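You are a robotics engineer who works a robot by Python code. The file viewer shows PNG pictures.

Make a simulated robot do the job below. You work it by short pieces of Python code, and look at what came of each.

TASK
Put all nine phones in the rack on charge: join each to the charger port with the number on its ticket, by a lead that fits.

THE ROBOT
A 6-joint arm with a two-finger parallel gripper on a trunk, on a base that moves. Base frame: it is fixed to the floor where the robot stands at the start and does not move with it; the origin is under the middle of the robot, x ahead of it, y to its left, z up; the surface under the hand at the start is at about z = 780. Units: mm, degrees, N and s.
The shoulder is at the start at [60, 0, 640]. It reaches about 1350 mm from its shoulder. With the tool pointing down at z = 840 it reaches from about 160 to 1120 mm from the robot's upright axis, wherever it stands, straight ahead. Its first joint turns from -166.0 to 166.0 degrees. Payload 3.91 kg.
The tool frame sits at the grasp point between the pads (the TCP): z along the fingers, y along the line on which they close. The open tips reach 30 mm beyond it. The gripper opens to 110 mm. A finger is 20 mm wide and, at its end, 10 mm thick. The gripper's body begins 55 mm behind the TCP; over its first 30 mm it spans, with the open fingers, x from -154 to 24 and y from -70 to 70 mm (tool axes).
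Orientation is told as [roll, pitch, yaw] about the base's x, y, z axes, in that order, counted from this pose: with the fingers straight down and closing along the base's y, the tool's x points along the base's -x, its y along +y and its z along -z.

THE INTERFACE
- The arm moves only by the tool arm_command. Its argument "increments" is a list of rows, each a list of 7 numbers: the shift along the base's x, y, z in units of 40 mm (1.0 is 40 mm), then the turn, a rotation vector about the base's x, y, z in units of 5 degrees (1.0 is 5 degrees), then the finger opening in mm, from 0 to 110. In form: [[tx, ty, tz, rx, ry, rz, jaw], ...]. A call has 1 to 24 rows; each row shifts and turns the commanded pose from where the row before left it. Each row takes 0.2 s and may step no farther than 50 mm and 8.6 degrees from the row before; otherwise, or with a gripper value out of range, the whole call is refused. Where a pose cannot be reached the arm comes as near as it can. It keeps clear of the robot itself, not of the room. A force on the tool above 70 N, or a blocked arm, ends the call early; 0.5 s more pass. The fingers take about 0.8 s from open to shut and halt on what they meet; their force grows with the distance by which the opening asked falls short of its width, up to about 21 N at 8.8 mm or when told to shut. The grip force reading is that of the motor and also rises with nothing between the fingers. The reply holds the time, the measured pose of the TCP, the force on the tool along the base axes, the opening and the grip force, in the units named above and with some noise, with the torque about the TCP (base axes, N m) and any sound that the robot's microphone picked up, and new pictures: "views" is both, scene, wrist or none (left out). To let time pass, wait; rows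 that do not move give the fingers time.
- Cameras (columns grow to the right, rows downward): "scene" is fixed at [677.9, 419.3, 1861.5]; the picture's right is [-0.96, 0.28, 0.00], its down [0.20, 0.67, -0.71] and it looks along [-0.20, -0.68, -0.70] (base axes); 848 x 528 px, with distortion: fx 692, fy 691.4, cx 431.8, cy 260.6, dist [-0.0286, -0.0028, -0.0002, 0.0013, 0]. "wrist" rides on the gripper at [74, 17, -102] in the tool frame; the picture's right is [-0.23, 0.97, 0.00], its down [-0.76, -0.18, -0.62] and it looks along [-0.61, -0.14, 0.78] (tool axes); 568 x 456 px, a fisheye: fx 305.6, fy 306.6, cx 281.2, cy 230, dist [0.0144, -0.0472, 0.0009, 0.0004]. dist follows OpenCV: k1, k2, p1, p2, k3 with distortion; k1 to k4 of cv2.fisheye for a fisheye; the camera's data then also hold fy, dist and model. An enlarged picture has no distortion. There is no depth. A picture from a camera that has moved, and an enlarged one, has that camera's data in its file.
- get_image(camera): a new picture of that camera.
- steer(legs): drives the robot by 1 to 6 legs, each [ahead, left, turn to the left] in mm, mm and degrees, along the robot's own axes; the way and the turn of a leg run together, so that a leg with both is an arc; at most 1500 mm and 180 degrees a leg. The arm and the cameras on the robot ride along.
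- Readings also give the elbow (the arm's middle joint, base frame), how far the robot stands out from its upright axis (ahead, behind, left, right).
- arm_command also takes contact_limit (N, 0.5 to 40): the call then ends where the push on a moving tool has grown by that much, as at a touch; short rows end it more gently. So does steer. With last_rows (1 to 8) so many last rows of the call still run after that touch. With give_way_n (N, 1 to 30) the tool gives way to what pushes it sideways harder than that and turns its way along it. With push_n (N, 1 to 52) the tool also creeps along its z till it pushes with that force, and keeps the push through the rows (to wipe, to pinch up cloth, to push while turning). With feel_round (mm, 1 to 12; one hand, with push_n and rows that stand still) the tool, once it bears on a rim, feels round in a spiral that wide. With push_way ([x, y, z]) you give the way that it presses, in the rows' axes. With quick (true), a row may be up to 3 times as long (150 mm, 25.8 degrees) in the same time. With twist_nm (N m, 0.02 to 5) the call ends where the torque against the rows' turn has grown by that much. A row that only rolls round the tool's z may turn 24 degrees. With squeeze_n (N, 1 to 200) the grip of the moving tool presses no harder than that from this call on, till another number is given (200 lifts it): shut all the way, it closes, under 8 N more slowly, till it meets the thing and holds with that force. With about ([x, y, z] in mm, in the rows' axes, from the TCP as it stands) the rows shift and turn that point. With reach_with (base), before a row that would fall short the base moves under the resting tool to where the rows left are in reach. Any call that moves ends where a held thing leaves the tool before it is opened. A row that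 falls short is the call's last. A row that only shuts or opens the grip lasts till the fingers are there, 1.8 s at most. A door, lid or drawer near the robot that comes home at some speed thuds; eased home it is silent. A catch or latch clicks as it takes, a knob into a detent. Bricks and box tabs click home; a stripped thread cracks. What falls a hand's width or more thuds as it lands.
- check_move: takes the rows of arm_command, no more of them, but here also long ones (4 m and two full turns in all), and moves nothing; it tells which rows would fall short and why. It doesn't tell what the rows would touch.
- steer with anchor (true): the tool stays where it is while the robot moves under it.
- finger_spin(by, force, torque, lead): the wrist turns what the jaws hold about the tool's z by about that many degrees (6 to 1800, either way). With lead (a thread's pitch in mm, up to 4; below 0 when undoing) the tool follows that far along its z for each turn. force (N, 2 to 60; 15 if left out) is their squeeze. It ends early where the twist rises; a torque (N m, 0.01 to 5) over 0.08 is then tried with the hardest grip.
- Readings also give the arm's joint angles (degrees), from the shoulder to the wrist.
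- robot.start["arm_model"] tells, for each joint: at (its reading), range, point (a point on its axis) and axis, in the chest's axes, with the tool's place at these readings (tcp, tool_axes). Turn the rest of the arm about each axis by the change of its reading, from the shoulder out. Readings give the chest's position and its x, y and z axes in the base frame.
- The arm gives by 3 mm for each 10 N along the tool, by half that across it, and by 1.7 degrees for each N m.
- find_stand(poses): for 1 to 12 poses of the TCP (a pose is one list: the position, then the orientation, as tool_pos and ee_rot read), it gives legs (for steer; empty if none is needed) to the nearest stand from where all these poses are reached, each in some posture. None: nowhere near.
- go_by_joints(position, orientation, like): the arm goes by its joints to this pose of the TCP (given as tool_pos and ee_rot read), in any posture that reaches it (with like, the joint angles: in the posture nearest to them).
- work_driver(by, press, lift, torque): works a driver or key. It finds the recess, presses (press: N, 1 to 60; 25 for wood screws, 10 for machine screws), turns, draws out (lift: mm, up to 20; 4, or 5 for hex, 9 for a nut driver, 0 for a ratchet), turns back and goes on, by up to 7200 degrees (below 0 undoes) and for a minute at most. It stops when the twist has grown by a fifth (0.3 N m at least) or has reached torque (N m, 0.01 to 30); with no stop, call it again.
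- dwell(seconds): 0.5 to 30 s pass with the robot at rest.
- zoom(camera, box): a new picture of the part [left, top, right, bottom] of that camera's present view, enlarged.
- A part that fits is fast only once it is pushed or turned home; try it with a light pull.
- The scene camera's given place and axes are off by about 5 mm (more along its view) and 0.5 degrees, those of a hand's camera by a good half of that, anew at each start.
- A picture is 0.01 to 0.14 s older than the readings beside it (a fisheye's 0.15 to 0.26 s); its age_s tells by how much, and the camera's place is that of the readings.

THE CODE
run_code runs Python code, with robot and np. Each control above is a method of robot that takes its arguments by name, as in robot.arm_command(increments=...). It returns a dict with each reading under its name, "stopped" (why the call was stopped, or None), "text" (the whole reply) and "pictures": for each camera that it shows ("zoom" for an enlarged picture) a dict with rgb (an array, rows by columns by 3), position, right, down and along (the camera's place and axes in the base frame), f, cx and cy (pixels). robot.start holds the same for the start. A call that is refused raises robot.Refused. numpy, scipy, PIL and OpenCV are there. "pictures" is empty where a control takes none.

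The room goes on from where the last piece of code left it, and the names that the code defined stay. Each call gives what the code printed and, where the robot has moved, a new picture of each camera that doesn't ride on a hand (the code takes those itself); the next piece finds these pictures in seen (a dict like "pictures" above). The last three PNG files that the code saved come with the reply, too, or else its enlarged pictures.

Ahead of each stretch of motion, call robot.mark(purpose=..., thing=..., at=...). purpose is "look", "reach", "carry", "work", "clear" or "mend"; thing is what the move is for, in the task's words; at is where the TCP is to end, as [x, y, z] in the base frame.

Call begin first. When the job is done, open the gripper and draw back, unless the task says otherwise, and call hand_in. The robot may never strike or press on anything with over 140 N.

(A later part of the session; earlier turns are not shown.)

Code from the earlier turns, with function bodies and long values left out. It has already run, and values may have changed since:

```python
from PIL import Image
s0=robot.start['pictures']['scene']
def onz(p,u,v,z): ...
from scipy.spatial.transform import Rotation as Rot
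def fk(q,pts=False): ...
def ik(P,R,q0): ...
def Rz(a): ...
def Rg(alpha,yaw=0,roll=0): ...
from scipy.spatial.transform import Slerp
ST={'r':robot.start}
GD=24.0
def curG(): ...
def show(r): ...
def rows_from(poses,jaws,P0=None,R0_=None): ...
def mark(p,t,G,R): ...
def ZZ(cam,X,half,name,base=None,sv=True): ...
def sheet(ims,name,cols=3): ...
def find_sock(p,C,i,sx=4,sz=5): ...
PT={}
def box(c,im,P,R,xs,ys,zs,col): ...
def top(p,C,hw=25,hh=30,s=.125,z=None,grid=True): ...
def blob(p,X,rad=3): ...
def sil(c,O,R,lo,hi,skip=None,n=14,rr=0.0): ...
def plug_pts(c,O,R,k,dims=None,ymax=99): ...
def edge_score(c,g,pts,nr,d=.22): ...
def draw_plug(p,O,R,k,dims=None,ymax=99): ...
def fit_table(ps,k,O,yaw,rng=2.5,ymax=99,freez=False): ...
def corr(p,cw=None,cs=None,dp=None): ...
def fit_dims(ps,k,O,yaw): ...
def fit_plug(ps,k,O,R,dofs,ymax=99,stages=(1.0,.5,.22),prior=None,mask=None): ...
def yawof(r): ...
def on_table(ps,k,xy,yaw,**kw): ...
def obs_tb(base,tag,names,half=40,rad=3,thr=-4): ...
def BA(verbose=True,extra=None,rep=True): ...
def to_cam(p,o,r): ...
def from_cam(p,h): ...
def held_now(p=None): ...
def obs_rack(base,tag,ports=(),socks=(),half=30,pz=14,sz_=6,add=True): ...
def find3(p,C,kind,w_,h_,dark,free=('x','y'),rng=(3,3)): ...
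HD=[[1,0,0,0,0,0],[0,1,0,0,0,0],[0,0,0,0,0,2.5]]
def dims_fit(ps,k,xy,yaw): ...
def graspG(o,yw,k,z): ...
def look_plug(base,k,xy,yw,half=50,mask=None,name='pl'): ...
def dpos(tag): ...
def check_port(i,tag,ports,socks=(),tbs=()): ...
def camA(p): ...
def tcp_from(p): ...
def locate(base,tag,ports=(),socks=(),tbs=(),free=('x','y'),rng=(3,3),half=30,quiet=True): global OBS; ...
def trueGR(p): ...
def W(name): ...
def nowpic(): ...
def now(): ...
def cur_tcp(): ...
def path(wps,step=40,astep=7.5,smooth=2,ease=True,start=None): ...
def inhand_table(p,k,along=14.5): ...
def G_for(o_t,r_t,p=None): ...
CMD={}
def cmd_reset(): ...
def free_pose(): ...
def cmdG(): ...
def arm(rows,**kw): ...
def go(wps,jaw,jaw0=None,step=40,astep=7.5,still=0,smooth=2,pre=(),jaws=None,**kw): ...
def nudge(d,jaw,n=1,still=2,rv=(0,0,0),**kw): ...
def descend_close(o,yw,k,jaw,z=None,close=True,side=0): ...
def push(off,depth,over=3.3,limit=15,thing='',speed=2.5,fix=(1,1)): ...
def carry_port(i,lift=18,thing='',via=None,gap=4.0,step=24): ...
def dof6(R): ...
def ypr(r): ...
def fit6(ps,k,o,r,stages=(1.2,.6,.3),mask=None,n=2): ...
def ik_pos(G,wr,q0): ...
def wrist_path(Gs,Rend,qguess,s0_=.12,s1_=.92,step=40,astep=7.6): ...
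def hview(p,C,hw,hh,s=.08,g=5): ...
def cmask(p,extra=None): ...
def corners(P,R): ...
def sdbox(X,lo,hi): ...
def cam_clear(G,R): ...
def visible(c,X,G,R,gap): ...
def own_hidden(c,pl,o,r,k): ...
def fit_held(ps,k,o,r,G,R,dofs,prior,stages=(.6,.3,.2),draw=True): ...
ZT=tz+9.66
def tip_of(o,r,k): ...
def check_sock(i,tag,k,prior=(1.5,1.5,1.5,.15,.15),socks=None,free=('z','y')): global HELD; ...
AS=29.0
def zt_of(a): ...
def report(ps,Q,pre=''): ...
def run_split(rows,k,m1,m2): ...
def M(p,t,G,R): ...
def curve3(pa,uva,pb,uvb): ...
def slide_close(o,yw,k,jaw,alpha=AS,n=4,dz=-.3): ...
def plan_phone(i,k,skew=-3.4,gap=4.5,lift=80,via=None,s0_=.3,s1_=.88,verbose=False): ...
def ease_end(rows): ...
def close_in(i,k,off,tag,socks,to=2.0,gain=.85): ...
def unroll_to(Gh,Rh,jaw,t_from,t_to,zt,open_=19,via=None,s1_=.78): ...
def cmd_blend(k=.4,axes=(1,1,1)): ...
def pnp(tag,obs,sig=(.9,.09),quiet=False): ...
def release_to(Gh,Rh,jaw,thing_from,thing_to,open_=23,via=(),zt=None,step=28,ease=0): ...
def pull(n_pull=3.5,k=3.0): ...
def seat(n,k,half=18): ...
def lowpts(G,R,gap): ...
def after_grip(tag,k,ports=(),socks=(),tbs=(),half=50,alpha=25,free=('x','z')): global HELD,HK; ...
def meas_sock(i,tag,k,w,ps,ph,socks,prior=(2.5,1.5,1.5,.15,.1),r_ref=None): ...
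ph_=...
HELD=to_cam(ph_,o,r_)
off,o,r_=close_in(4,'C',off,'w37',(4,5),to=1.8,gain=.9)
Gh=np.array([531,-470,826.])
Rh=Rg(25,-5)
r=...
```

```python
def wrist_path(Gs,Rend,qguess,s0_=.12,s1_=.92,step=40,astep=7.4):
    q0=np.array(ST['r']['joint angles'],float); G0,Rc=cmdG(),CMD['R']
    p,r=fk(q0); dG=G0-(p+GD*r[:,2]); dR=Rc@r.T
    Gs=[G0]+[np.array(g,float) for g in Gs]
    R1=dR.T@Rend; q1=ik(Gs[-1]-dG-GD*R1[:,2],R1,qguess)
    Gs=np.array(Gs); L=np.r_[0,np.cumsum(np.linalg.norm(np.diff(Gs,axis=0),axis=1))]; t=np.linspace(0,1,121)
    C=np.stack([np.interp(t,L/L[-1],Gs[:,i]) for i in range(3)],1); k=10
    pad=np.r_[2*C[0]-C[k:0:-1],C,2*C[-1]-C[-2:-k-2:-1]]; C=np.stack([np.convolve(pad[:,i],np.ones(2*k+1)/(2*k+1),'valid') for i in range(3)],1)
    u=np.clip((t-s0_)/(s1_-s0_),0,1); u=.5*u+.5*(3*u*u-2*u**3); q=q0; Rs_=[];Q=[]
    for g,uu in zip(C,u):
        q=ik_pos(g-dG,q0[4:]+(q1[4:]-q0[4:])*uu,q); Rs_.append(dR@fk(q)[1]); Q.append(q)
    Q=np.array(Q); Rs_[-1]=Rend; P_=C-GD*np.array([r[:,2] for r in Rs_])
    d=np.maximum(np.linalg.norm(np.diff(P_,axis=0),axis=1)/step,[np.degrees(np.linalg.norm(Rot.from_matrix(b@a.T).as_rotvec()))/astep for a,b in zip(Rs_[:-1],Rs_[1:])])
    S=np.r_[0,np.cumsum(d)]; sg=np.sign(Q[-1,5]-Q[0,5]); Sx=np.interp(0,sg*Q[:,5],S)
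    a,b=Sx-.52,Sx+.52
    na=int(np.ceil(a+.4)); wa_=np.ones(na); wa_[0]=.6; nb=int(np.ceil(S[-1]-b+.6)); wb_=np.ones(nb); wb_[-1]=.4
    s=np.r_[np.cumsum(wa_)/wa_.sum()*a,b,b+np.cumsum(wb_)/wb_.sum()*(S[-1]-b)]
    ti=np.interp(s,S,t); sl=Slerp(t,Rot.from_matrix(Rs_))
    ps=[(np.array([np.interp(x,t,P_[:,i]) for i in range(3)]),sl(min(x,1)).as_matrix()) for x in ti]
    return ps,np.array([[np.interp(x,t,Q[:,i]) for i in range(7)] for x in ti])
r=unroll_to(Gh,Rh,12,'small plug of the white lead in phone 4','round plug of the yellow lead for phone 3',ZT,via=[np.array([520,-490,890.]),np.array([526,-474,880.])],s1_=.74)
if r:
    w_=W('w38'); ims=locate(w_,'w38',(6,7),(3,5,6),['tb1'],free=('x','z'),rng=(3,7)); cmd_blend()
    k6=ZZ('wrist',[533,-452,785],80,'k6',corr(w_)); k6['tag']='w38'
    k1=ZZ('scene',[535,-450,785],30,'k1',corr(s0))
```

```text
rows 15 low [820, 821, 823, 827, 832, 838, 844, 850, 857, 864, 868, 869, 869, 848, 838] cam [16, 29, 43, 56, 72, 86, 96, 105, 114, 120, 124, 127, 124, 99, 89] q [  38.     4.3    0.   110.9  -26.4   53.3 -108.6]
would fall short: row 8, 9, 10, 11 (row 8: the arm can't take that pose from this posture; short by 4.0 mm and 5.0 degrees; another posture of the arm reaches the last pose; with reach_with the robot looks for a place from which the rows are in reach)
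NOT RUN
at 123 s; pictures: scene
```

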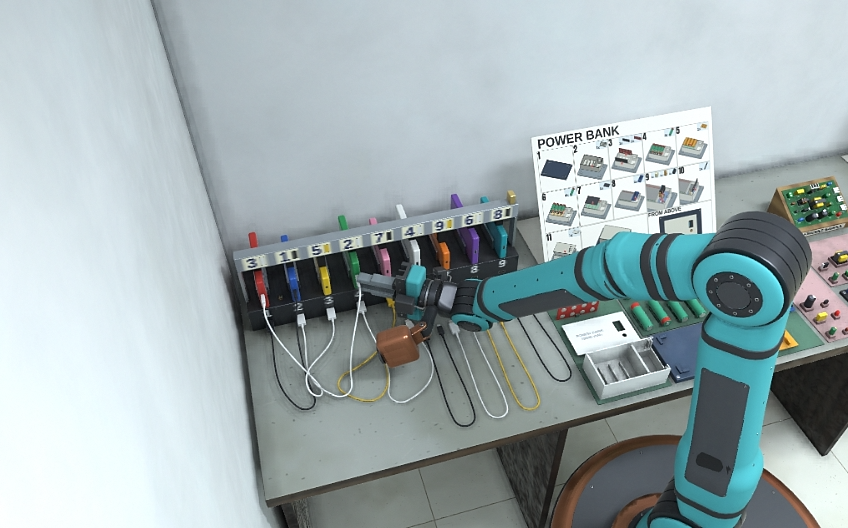

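```python
def tune(ps,Q,build,verbose=True):
    """tilt the rows near the straight wrist a little out of their plane till the check passes; take the middle of the range that does"""
    def make(e):
        out=[]
        for (p,r),q in zip(ps,Q):
            wgt=np.exp(-(q[5]/22)**2)*(abs(q[5])<40); a5=fk(q,True)[2][5][1]; ax=np.cross(a5,r[:,2]); ax/=np.linalg.norm(ax)
            r2=Rot.from_rotvec(np.radians(e*wgt)*ax).as_matrix()@r; wc_=p-205*r[:,2]; out.append((wc_+205*r2[:,2],r2))
        out[-1]=ps[-1]; return out
    es=np.arange(-1.5,1.51,.25); ok=[]
    for e in es:
        try: ok.append('every row' in robot.check_move(increments=build(make(e)))['text'])
        except robot.Refused as ex: ok.append(False); print(ex)
    if verbose: print('tilt ok',es[ok].tolist())
    if not any(ok): return None
    runs=[];cur_=[]
    for e,k in zip(es,ok):
        if k: cur_.append(e)
        elif cur_: runs.append(cur_); cur_=[]
    if cur_: runs.append(cur_)
    best=max(runs,key=len); return build(make(float(np.mean(best))))
def unroll_to(Gh,Rh,jaw,t_from,t_to,zt,open_=19,via=None,s1_=.78,run=True):
    G=cmdG(); R=CMD['R']; b=G-R[:,2]*30+np.array([0,2,0]); f=(741-Gh[0])/500
    qg=[30+40*f,15-25*f,0,98+32*f,-27+10*f,55-15*f,-108-35*f]
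    m=np.array([.35*b[0]+.65*Gh[0],max(Gh[1],-480)-10,884.])
    ps,Q=wrist_path([b]+([m] if via is None else list(via))+[Gh+np.array([0,0,32]),Gh],Rh,qg,s0_=.12,s1_=s1_,step=30)
    lows=[corners(p,r)[:,2].min() for p,r in ps]; cc=[min(cam_clear(p+GD*r[:,2],r).values()) for p,r in ps]
    print('rows',len(ps),'low',np.round(lows).astype(int).tolist(),'cam',np.round(cc).astype(int).tolist(),'q',Q[-1])
    js=[open_,open_]+list(np.linspace(open_,jaw,len(ps)-2))
    rows=tune(ps,Q,lambda x:[[0,0,0,0,0,0,open_]]+ease_end(rows_from(x,js,*free_pose())))
    if rows is None or min(cc)<4 or min(lows)<797 or not run: print('NOT RUN'); return None
    return run_split(rows+[[0,0,0,0,0,0,jaw]]*3,3,M('clear',t_from,ps[1][0]+GD*ps[1][1][:,2],ps[1][1]),M('reach',t_to,np.r_[Gh[:2],zt],Rh))
r=unroll_to(Gh,Rh,12,'small plug of the white lead in phone 4','round plug of the yellow lead for phone 3',ZT,via=[np.array([520,-490,890.]),np.array([526,-474,880.])],s1_=.74,run=False)
```

```text
rows 15 low [820, 821, 823, 827, 832, 838, 844, 850, 857, 864, 868, 869, 869, 848, 838] cam [16, 29, 43, 56, 72, 86, 96, 105, 114, 120, 124, 127, 124, 99, 89] q [  38.     4.3    0.   110.9  -26.4   53.3 -108.6]
tilt ok [0.5, 0.75, 1.0]
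NOT RUN
at 123 s; pictures: scene
```

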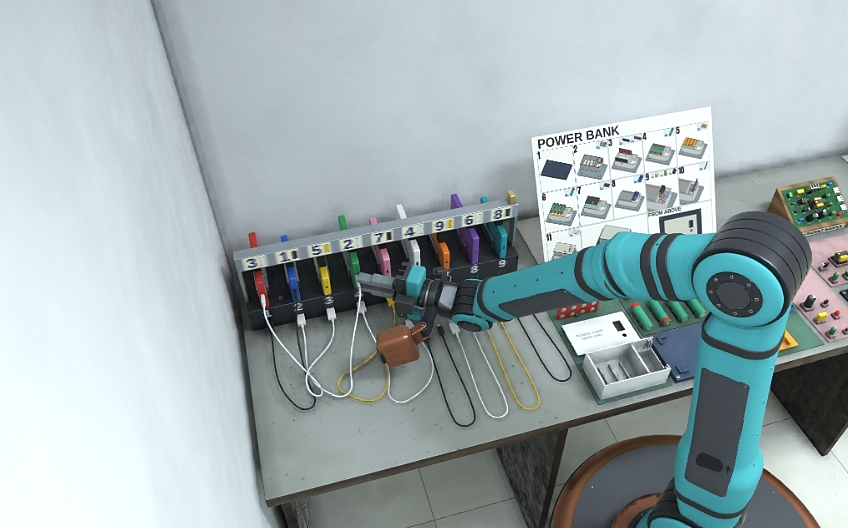

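```python
r=unroll_to(Gh,Rh,12,'small plug of the white lead in phone 4','round plug of the yellow lead for phone 3',ZT,via=[np.array([520,-490,890.]),np.array([526,-474,880.])],s1_=.74)
if r:
    w_=W('w38'); ims=locate(w_,'w38',(6,7),(3,5,6),['tb1'],free=('x','z'),rng=(3,7)); cmd_blend()
    k6=ZZ('wrist',[533,-452,785],80,'k6',corr(w_)); k6['tag']='w38'
    k1=ZZ('scene',[535,-450,785],30,'k1',corr(s0))
```

```text
rows 15 low [820, 821, 823, 827, 832, 838, 844, 850, 857, 864, 868, 869, 869, 848, 838] cam [16, 29, 43, 56, 72, 86, 96, 105, 114, 120, 124, 127, 124, 99, 89] q [  38.     4.3    0.   110.9  -26.4   53.3 -108.6]
tilt ok [0.5, 0.75, 1.0]
t 129.1 stop None G [534.11, -471.89, 826.68] rot [-0.2, 25.2, 85.1] F [0.3, -0.8, -0.8] T [-0.01, -0.03, -0.03] gap 12.1 0.0 q [37.9, 4.3, 0.0, 110.9, -26.3, 53.0, -109.2]
   > mean force: [-0.06, 0.09, -0.14]
   > joints allow a turn about the tool's z of: [280.0, -60.0]
pnp [1.08, 0.45, -0.18, 0.02, -0.05, 0.0] sd [0.26, 0.21, 0.11] res {'tb1': 0.3, 'port6': 0.1, 'port7': 0.1, 'sock3': 0.1}
   true-cmd [2.37, -0.33, -0.58] [-0.24, -0.18, 0.19]
at 129 s; pictures: scene, w38.png, k6.png, k1.png
```

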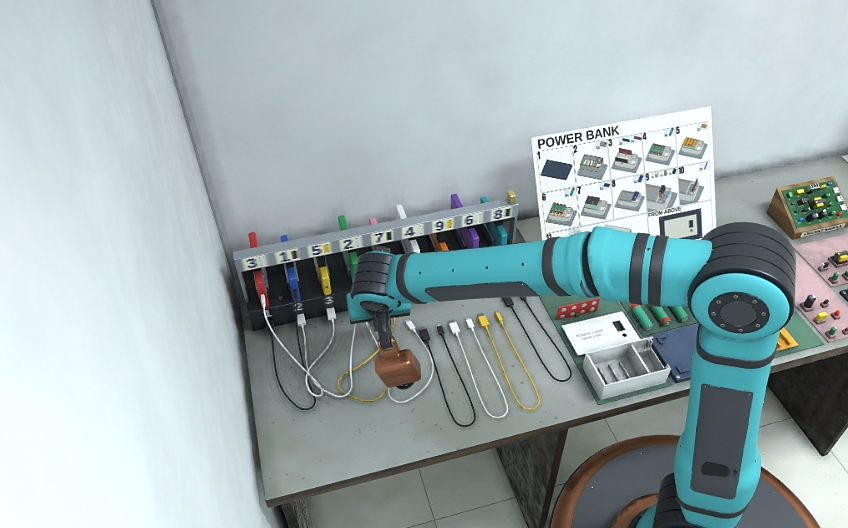

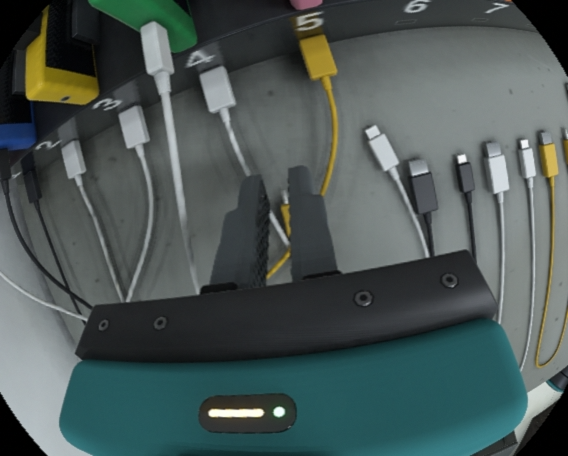

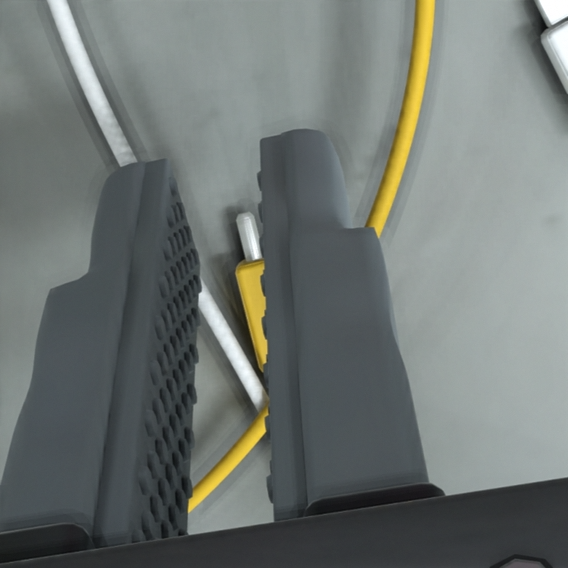

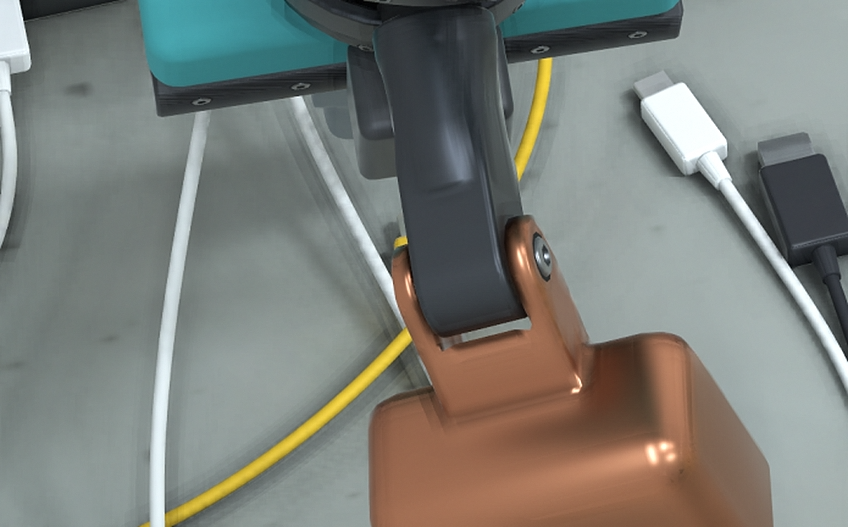

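```python
o,yw,sc=on_table([k6],'B',(535,-456),0,stages=(2,1,.5,.25),mask=lambda q:(q[:,1]<1)|(q[:,0]>1)); print(o,yw,sc)
print('cable5',curve3(k6,[(70,20),(95,90),(125,155),(208,303),(235,355),(258,400)],k1,[(285,70),(298,100),(335,190),(375,275),(402,322),(430,385)]))
print('yellowA',curve3(k6,[(424,20),(415,90),(398,165),(378,230),(262,425),(230,462),(195,500)],k1,[(548,30),(545,60),(537,120),(520,175),(470,262),(408,337),(360,385),(290,445),(200,498)]))
Image.fromarray(top(k6,[530,-455,785],45,50,.125)).save('d.png')
```

```text
[ 536.1 -458.5  782.7] -2.9730177303294303 9.781194
cable5 [[ 553.8 -509.1  793.5    3.3]
 [ 552.7 -496.4  796.5    0.2]
 [ 551.4 -484.4  795.     0.3]
 [ 546.5 -453.4  786.2    0.4]
 [ 544.5 -442.2  786.     0.4]
 [ 542.8 -432.2  785.5    0.2]]
yellowA [[ 495.7 -491.3  794.5    0.1]
 [ 499.8 -480.7  792.5    0.4]
 [ 505.7 -469.   791.5    0.4]
 [ 512.  -459.   792.     0.4]
 [ 542.9 -428.1  788.8    0.4]
 [ 551.3 -422.1  788.     0.4]
 [ 560.5 -416.   787.5    0.1]]
at 129 s; pictures: d.png
```

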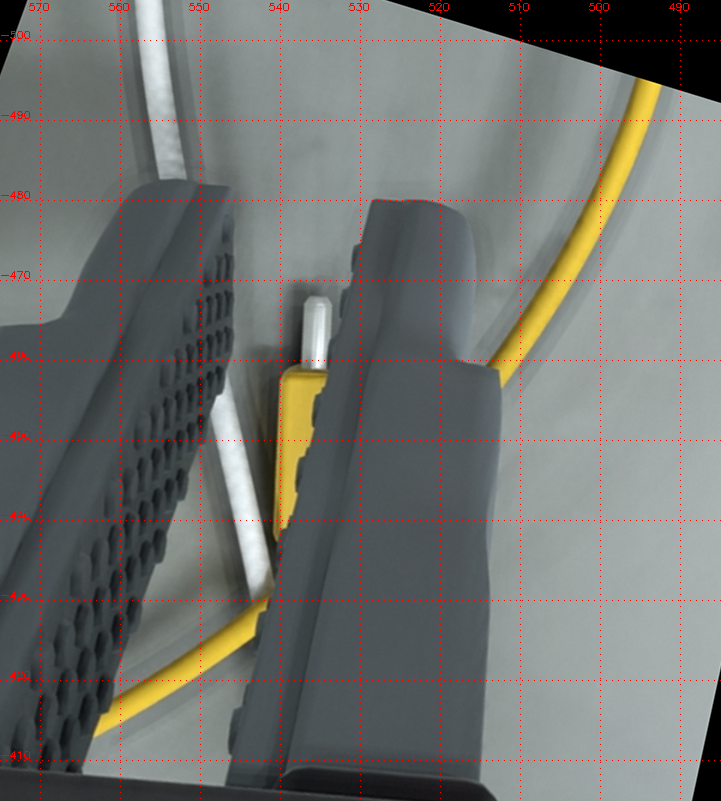

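```python
cmd_blend(.5)
yw=-2.5; Rh=Rg(25,yw)
r=go([([530.5,-478,806],Rh),([531,-478,ZT+2.5],Rh),([535.5,-476,ZT+1.2],Rh)],12,step=14,smooth=1)
g=graspG(o,yw,'B',ZT+1)+np.array([-.2,-8,0])
r=go([(g,Rh)],12,step=9,still=3)
w_=W('w39'); ims=locate(w_,'w39',(6,),(),['tb1','tb2'],free=('x','z'),rng=(3,7)); cmd_blend()
p,o,yw=look_plug(w_,'B',o[:2],yw,half=60,mask=lambda q:(q[:,1]<1)|(q[:,0]>1)); print('G-o',(now()[0]-o)@Rz(yw)); Image.fromarray(draw_plug(p,o,Rz(yw),'B')).save('d.png')
```

```text
true-cmd [1.42, -0.2, -0.35] [-0.14, -0.11, 0.11]
t 130.3 stop None G [533.21, -476.32, 791.1] rot [-0.2, 24.7, 87.3] F [0.1, -0.1, 0.2] T [-0.01, 0.0, -0.02] gap 12.1 0.1 q [38.7, 5.7, 0.0, 113.1, -26.4, 48.9, -110.4]
   > joints allow a turn about the tool's z of: [280.0, -60.0]
   off target [-1.56, -0.07, 0.4] [0.4, -0.26, -0.23] 4 rows
t 131.8 stop None G [534.95, -451.99, 792.38] rot [-0.3, 24.6, 87.3] F [0.1, 0.2, -0.4] T [-0.01, 0.0, -0.04] gap 12.1 0.0 q [36.8, 4.5, 0.0, 114.4, -26.8, 49.5, -108.4]
   > mean force: [0.24, -0.3, -0.12]
   > joints allow a turn about the tool's z of: [280.0, -60.0]
   off target [-1.31, 0.4, 1.68] [0.32, -0.25, -0.16] 7 rows
pnp [-0.38, -0.36, -0.14, -0.01, 0.01, -0.03] sd [0.35, 0.34, 0.46] res {'tb1': 0.2, 'tb2': 0.3}
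   true-cmd [-1.62, 0.02, 1.43] [0.32, -0.24, -0.19]
plug [535.85, -458.68, 782.69] 0.4 10.9
G-o [-0.9  6.7  8.3]
at 132 s; pictures: scene, w39.png, d.png
```

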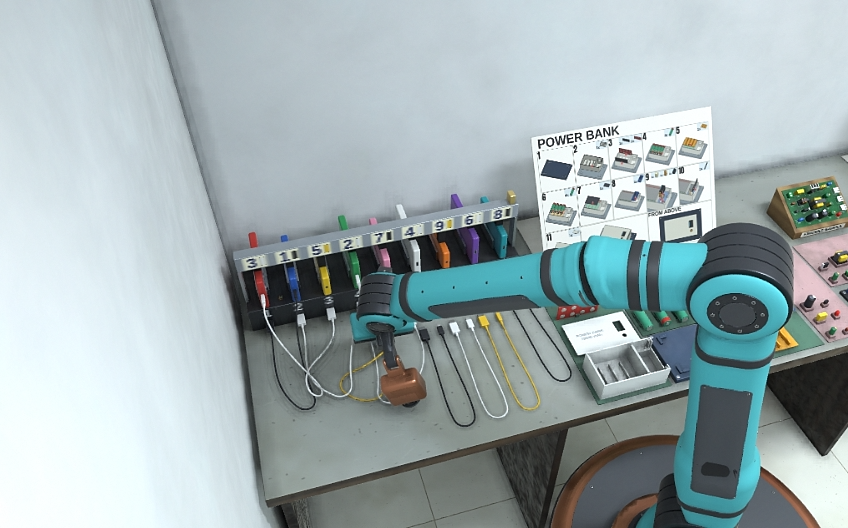

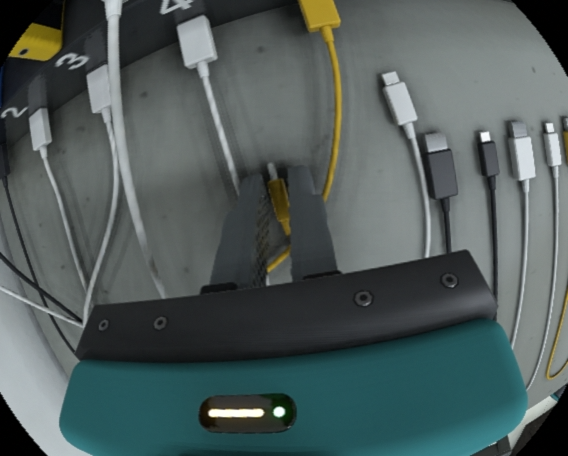

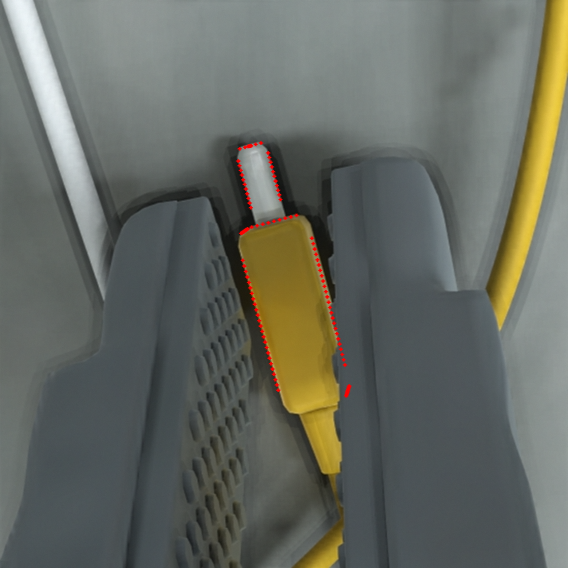

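```python
cmd_blend(.4)
def slide_close(o,yw,k,jaw,alpha=AS,fr=(.15,.45,.75,.93,1),dz=-.3,pw=3):
    G,R=cmdG(),CMD['R']; Gt=graspG(o,yw,k,zt_of(alpha)+dz); Rt=Rg(alpha,yw); sl=Slerp([0,1],Rot.from_matrix([R,Rt])); ps=[]
    for a in fr:
        r_=sl(a).as_matrix(); g=G+(Gt-G)*a; g[2]=G[2]+(Gt[2]-G[2])*a**pw; ps.append((g-GD*r_[:,2],r_))
    r=arm(rows_from(ps,[jaw]*len(ps),*free_pose())+[[0,0,0,0,0,0,jaw]]+[[0]*7]*3); show(r); print('   off target',(now()[0]-Gt).round(2).tolist()); return r
r=slide_close(o,0,'B',12,alpha=25,fr=(.4,.8,1),pw=1,dz=-.4)
w_=after_grip('w40','B',(),(),['tb1','tb2','tb3'],half=50)
```

```text
true-cmd [-0.97, 0.01, 0.86] [0.19, -0.14, -0.11]
t 133.8 stop None G [536.78, -443.88, 790.37] rot [0.0, 25.1, 89.9] F [0.4, 0.8, 1.4] T [0.01, 0.01, 0.01] gap 7.3 20.6 q [36.1, 4.0, 0.0, 115.4, -27.3, 48.4, -109.8]
   > mean force: [-0.1, -0.34, 1.65]
   > joints allow a turn about the tool's z of: [280.0, -60.0]
   off target [0.43, 1.72, 0.29]
pnp [0.38, -0.51, 0.05, -0.01, -0.01, -0.0] sd [0.34, 0.34, 0.45] res {'tb1': 0.2, 'tb2': 0.1, 'tb3': 0.0}
above touch -0.06 Fz 1.65
on table [536.58, -457.79, 782.69] yaw 0.0 tool yaw -0.0 sc 8.5 G-o [0.18, 14.78, 5.85]
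HELD [-3.87, -33.52, 154.14]
at 134 s; pictures: scene, w40.png, e.png
```

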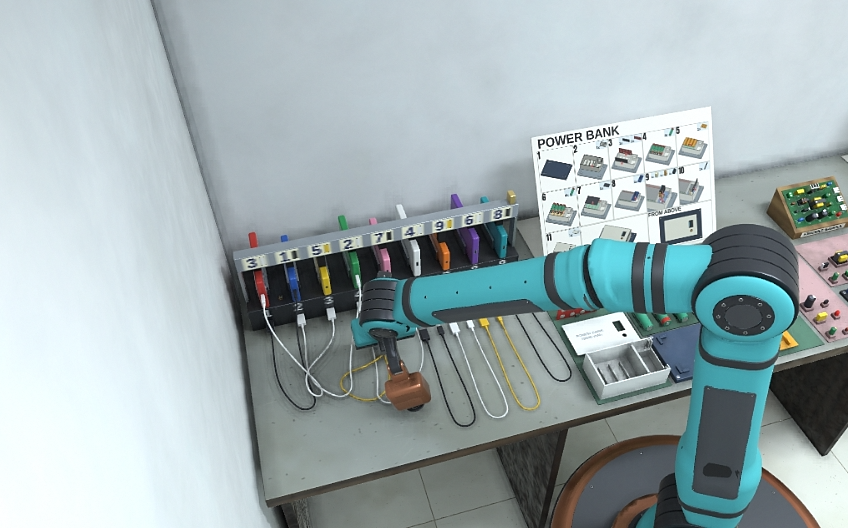

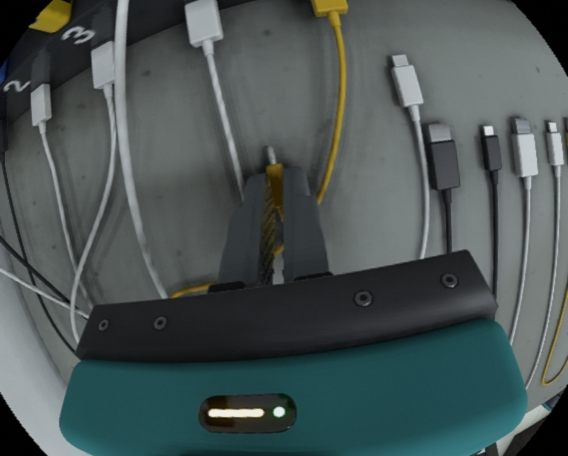

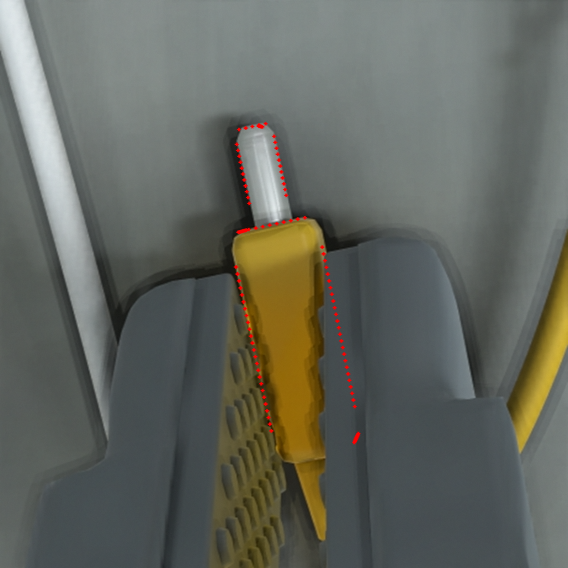

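```python
o_t=PT['sock3']+np.array([0,9+5,0]); Gt,Rt=G_for(o_t,np.eye(3)); G=cmdG(); print(cam_clear(Gt-np.array([0,14,0]),Rt))
mark('carry','round plug of the yellow lead to phone 3',Gt-np.array([0,14,0]),Rt)
r=go([(G+np.array([1,-8,76]),Rt),([588,-466,880],Rt),(Gt+np.array([0,22,1]),Rt),(Gt,Rt)],0,step=26,still=4)
def check_round(i,tag,ports,socks,tbs):
    w=W(tag); ims0=locate(w,tag,ports,socks,tbs); S=PT[f'sock{i}']
    p=ZZ('wrist',S+np.array([0,14,0]),44,tag+'_h',corr(w),sv=False); p['tag']=tag; G,R=now(); o,r_=from_cam(p,HELD)
    o,r_,x,sc,ims=fit_held([p],'B',o,r_,G,R,HD,[2,2,.15],stages=(.4,.2)); off=tip_of(o,r_,'B')-S
    print('tip off',off.round(2).tolist(),'rot',ypr(r_),'slip',x.round(2).tolist())
    ps=ZZ('scene',S+np.array([0,10,0]),30,tag+'_s',corr(s0),sv=False)
    sheet(ims+[np.vstack(ims0[:3]),ps['rgb'][:,150:700]],'d.png',3); return off
off=check_round(3,'w41',(6,7),(3,5,6),['tb1','tb2','tb9','tb6']); cmd_blend()
```

```text
{'phones': 106.0, 'base': 177.8, 'stand': 429.8}
t 136.5 stop None G [616.08, -523.98, 867.17] rot [0.0, 25.1, 89.9] F [0.1, 0.2, 0.2] T [0.01, 0.0, 0.03] gap 7.3 20.9 q [37.5, 11.6, 0.0, 97.3, -23.6, 57.3, -117.0]
   > mean force: [-0.24, 0.21, 0.06]
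   > joints allow a turn about the tool's z of: [290.0, -50.0]
   off target [0.24, 0.36, -2.89] [-0.09, 0.04, -0.05] 13 rows
pnp [-0.54, -0.14, 0.95, 0.03, -0.02, 0.02] sd [0.22, 0.26, 0.75] res {'tb6': 0.8, 'sock3': 0.2}
tip off [-0.35, 5.06, -1.91] rot [ 0.2 -0.1  0. ] slip [-0.13, -0.24, 0.09]
   true-cmd [-0.25, 0.3, -1.93] [-0.06, 0.02, -0.03]
at 137 s; pictures: scene, w41.png, d.png
```

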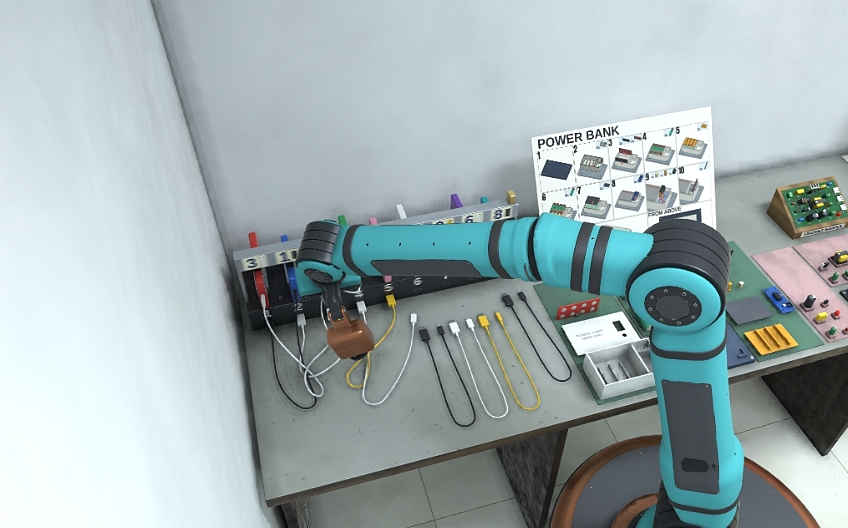

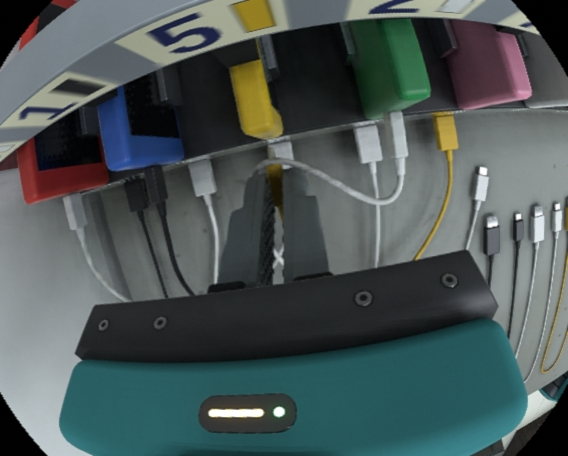

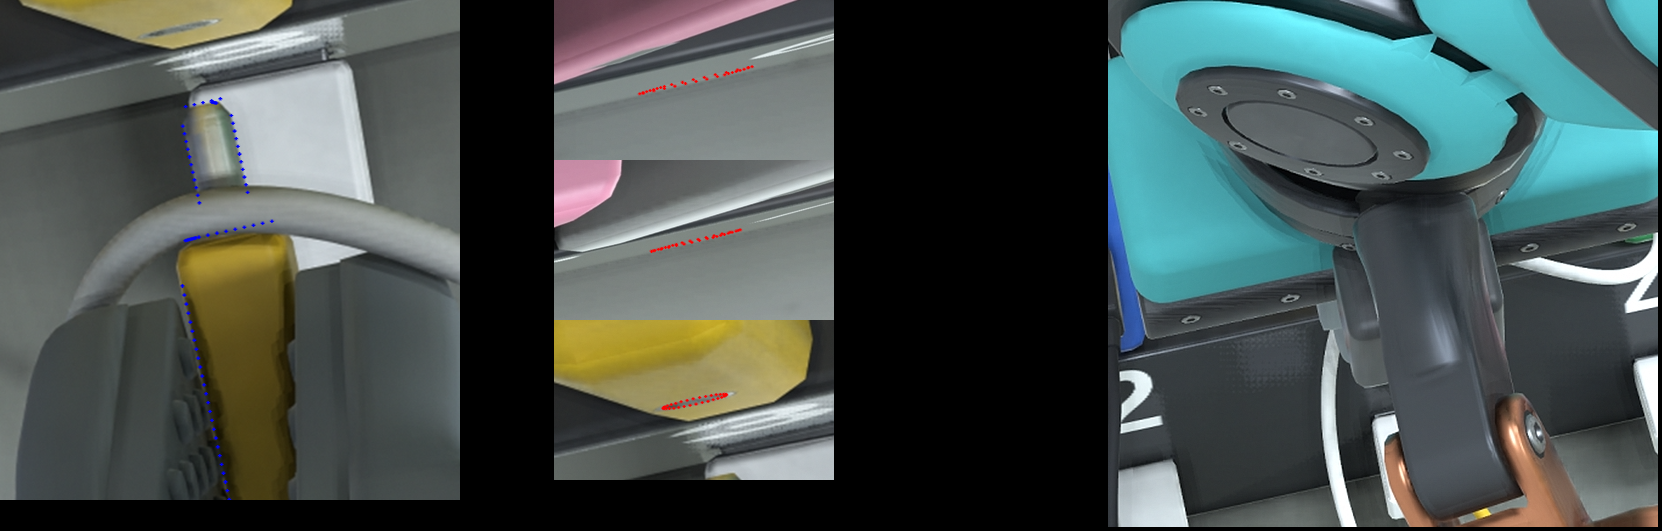

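```python
g=np.array([580,-462,864.]); mark('mend','white cable caught on the round plug of the yellow lead',g,Rt)
r=go([([606,-490,864],Rt),(g,Rt)],0,step=20,still=3)
w_=W('w42'); k6=ZZ('wrist',now()[0]+np.array([0,-15,-5]),100,'k6',corr(w_)); k6['tag']='w42'
k1=ZZ('scene',[590,-450,830],60,'k1',corr(s0))
```

```text
t 138.2 stop None G [579.34, -462.48, 865.77] rot [0.1, 25.1, 89.9] F [0.3, 0.1, 0.9] T [0.02, -0.01, 0.02] gap 7.3 21.2 q [35.2, 5.6, 0.0, 105.1, -24.5, 56.6, -113.8]
   > mean force: [0.21, 0.03, 0.14]
   > joints allow a turn about the tool's z of: [280.0, -50.0]
   off target [-0.5, -1.56, 0.09] [-0.07, 0.15, 0.07] 8 rows
at 138 s; pictures: scene, w42.png, k6.png, k1.png
```

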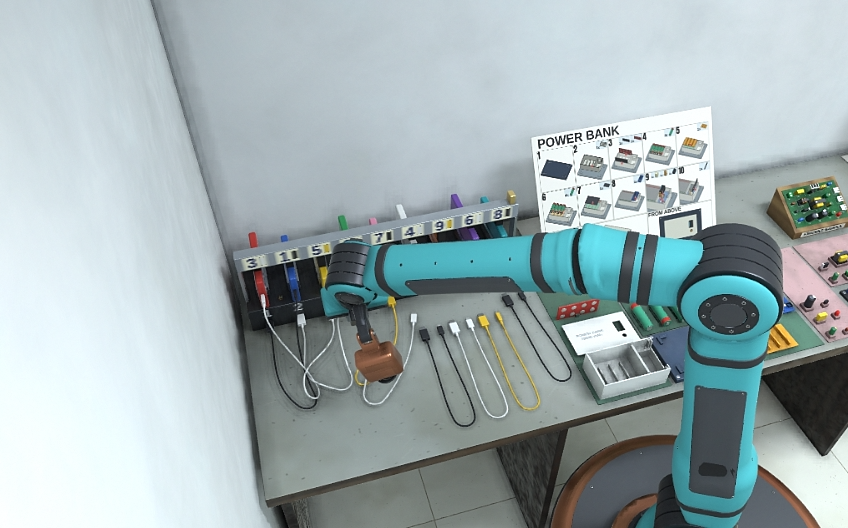

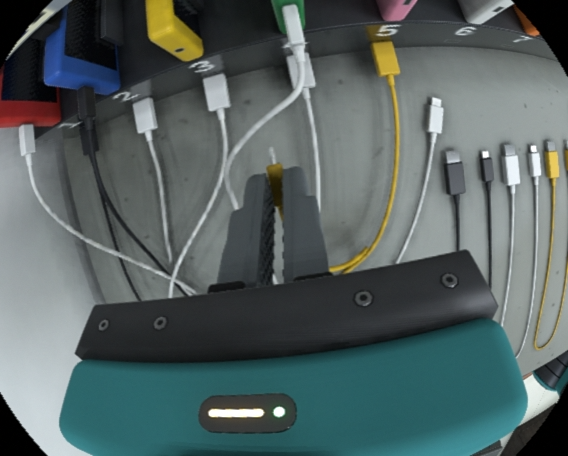

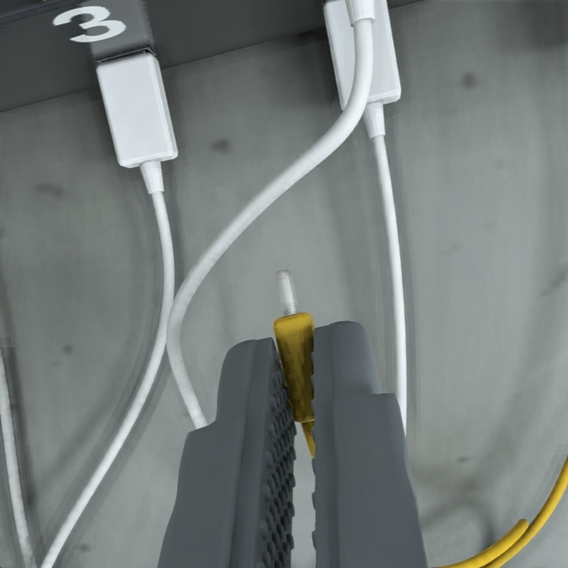

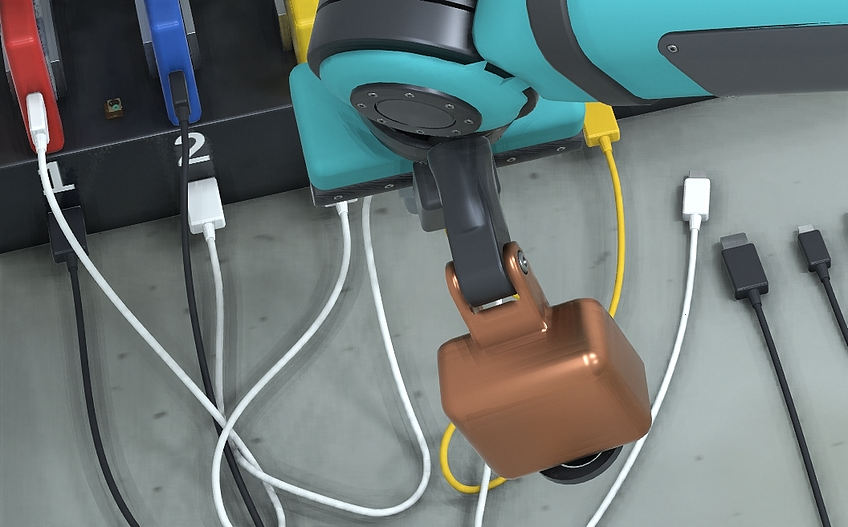

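```python
import inspect
print(now())
print(cmdG())
print(HELD)
w=W('k7')
s=robot.get_image(camera='scene')
from PIL import Image
Image.fromarray(w['rgb']).resize((1136,912),Image.LANCZOS).save('w.png')
z=ZZ('scene',np.array([590,-490,840.]),70,'z.png',corr(s0))
```

```text
(array([ 579.5, -463.6,  864.1]), array([[ 0. , -1. , -0. ],
       [-0.9, -0. , -0.4],
       [ 0.4,  0. , -0.9]]))
[ 580. -462.  864.]
(array([ -3.9, -33.5, 154.1]), array([[-1. ,  0.2, -0.1],
       [ 0.2,  1. ,  0.2],
       [ 0.1,  0.2, -1. ]]))
at 138 s; pictures: k7.png, w.png, z.png.png
```

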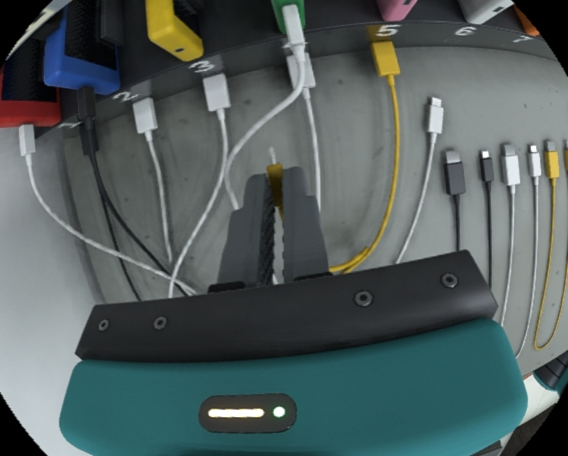

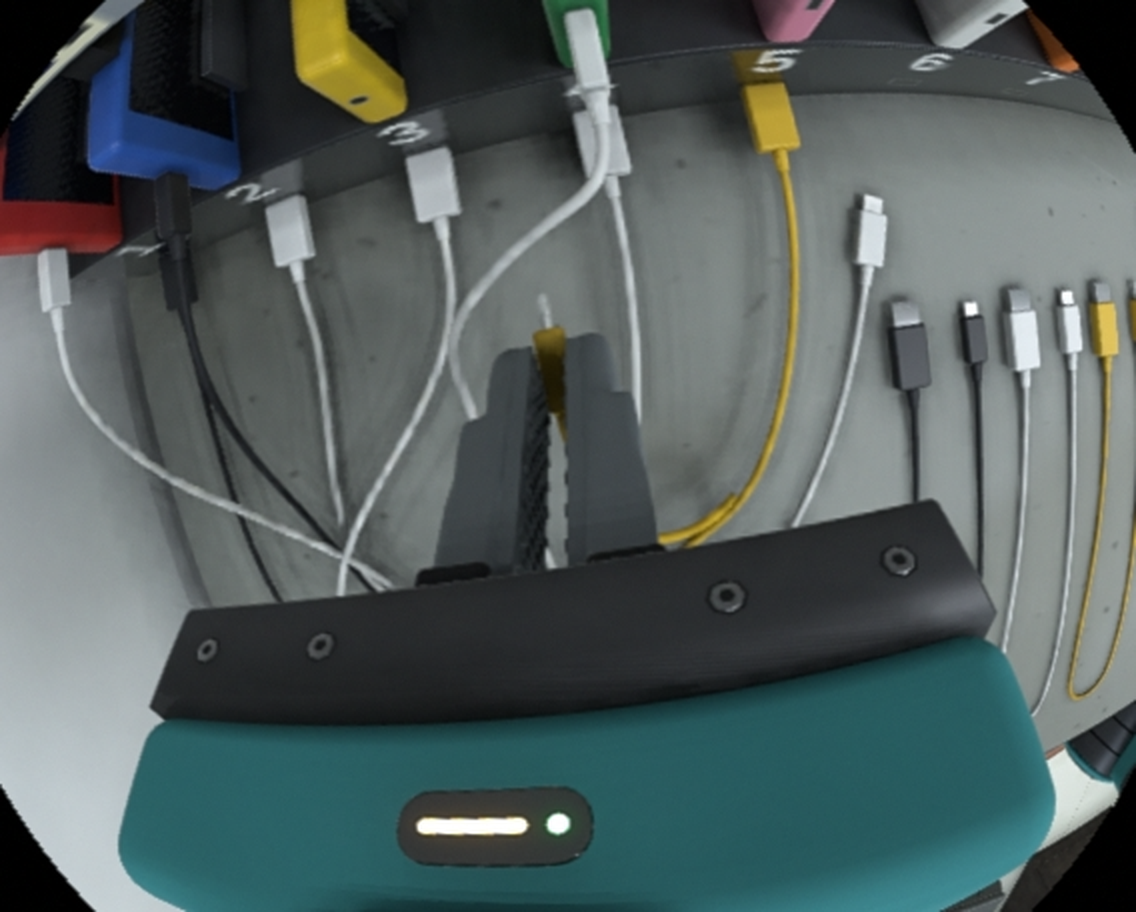

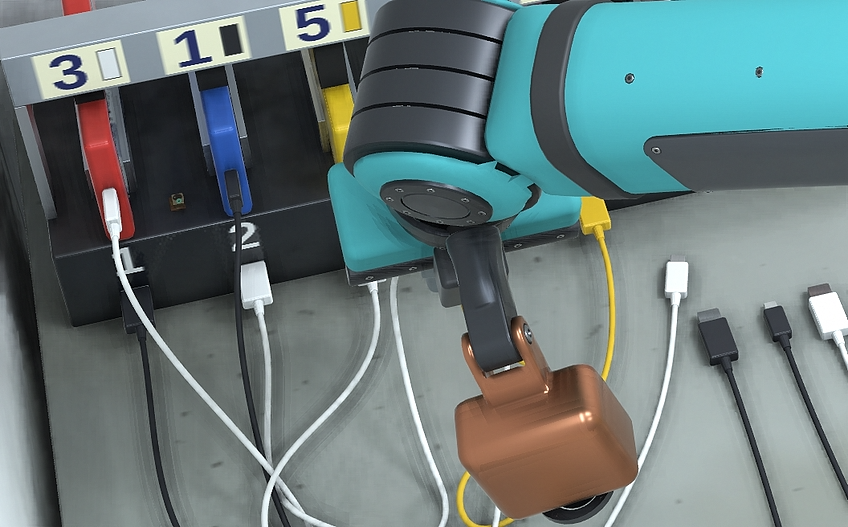

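```python
z['tag']='k7s'
cw=corr(w); cz=corr(z)
print(cw['position'],cz['position'])
uvw=np.array([(600,190),(560,215),(510,255),(470,305),(447,350),(420,420),(375,490),(345,560)])/2
for sc_ in ([(375,280),(378,310),(370,345),(340,385),(300,430),(275,475),(267,525)],[(393,275),(395,330),(403,390),(425,450),(445,500)]):
    try:
        print(np.round(curve3(w,uvw,z,sc_),1))
    except Exception as e: print('err',e)
```

```text
[ 560.3 -479.4 1014.9] [ 673.5  415.1 1852.4]
[[ 558.3 -526.5  779.   105.5]
 [ 575.2 -520.   779.    76.1]
 [ 597.2 -508.9  779.8   39.3]
 [ 610.8 -491.9  804.5   15.7]
 [ 624.2 -478.2  799.     4.1]
 [ 619.7 -461.5  855.2    0.1]
 [ 661.3 -434.2  809.8    0.1]
 [ 687.1 -406.3  803.2    0.1]]
[[ 558.4 -524.5  789.2   87.2]
 [ 575.2 -520.   779.    59.1]
 [ 597.3 -509.   779.    22.2]
 [ 609.9 -491.7  808.5    0.1]
 [ 609.1 -478.5  850.     0.7]
 [ 614.1 -463.2  870.5    9.4]
 [ 626.8 -449.7  879.8   31.7]
 [ 641.2 -432.7  879.8   55.8]]
at 138 s; pictures: none, as the robot has not moved
```

```python
uvw=np.array([(490,275),(470,305),(457,335),(455,365),(465,395),(475,415)])/2
print(np.round(curve3(w,uvw,z,[(393,275),(395,330),(403,390),(425,450),(445,500)]),1))
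r=robot.zoom(camera='wrist',box=[170,20,370,220]); zz=r['pictures']['zoom']
Image.fromarray(zz['rgb']).save('zz.png')
# phone-4 cable hypothesised heights along the wrist rays
for uv in [(600,130),(603,170),(590,195),(560,215),(510,255),(470,305),(455,365),(475,415)]:
    print(uv,[np.round(onz(cw,uv[0]/2,uv[1]/2,zz_),0).tolist() for zz_ in (870,850,830,810,785)])
```

```text
[[ 606.6 -503.1  779.     6.9]
 [ 609.9 -491.7  808.5    0.1]
 [ 609.3 -482.2  835.5    0.2]
 [ 610.1 -473.7  841.8    0.2]
 [ 612.8 -463.3  829.     0.2]
 [ 613.8 -455.3  819.     0.2]]
(600, 130) [[556.0, -523.0, 870.0], [555.0, -529.0, 850.0], [555.0, -535.0, 830.0], [554.0, -541.0, 810.0], [553.0, -549.0, 785.0]]
(603, 170) [[557.0, -513.0, 870.0], [557.0, -518.0, 850.0], [557.0, -522.0, 830.0], [556.0, -527.0, 810.0], [556.0, -533.0, 785.0]]
(590, 195) [[562.0, -508.0, 870.0], [562.0, -512.0, 850.0], [562.0, -515.0, 830.0], [562.0, -519.0, 810.0], [562.0, -524.0, 785.0]]
(560, 215) [[569.0, -504.0, 870.0], [571.0, -508.0, 850.0], [572.0, -511.0, 830.0], [573.0, -515.0, 810.0], [575.0, -519.0, 785.0]]
(510, 255) [[583.0, -498.0, 870.0], [586.0, -500.0, 850.0], [589.0, -503.0, 830.0], [592.0, -505.0, 810.0], [596.0, -508.0, 785.0]]
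(470, 305) [[595.0, -488.0, 870.0], [600.0, -489.0, 850.0], [605.0, -490.0, 830.0], [610.0, -492.0, 810.0], [616.0, -493.0, 785.0]]
(455, 365) [[602.0, -475.0, 870.0], [608.0, -474.0, 850.0], [614.0, -473.0, 830.0], [619.0, -473.0, 810.0], [626.0, -472.0, 785.0]]
(475, 415) [[600.0, -462.0, 870.0], [605.0, -459.0, 850.0], [611.0, -457.0, 830.0], [616.0, -454.0, 810.0], [623.0, -451.0, 785.0]]
at 138 s; pictures: zz.png
```

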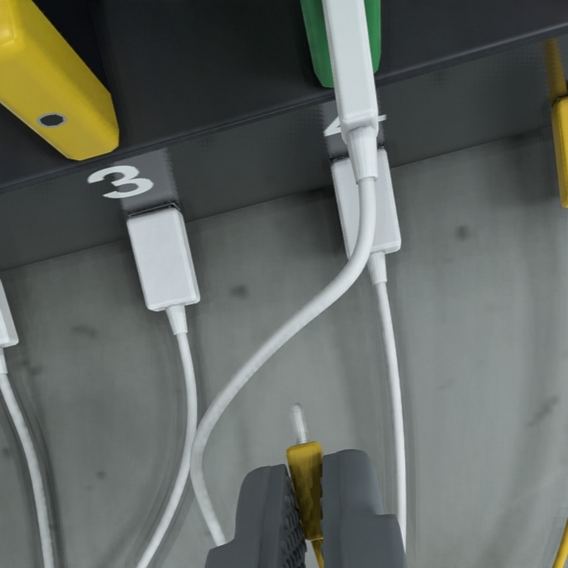

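```python
ims=locate(w,'k7',(6,7),(3,5,6),('tb1','tb2','tb6','tb9'),free=('x','z'),rng=(3,3))
print(now(), cmdG())
p=ZZ('wrist',now()[0]+np.array([0,-12,-5.]),30,'k7h',corr(w),sv=False); p['tag']='k7'
o,r_=from_cam(p,HELD) if False else (None,None)
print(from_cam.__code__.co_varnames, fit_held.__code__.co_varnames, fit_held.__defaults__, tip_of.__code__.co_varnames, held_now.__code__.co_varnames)
print(type(ims), len(ims))
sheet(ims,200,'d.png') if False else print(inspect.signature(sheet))
```

```text
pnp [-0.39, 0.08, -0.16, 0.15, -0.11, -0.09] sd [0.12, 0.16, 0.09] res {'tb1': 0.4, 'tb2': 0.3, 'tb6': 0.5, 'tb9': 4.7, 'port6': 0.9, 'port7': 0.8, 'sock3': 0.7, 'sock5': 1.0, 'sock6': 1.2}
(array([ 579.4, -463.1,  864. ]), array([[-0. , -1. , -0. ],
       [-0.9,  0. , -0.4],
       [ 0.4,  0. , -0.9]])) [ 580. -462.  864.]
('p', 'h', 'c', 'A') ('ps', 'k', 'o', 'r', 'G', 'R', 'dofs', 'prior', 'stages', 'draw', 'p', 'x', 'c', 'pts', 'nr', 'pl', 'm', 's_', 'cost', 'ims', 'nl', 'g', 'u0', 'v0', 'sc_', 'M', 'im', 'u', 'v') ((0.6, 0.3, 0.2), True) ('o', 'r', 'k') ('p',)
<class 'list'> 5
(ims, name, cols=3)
at 138 s; pictures: 757_zoom.png, 758_zoom.png, 761_zoom.png
```

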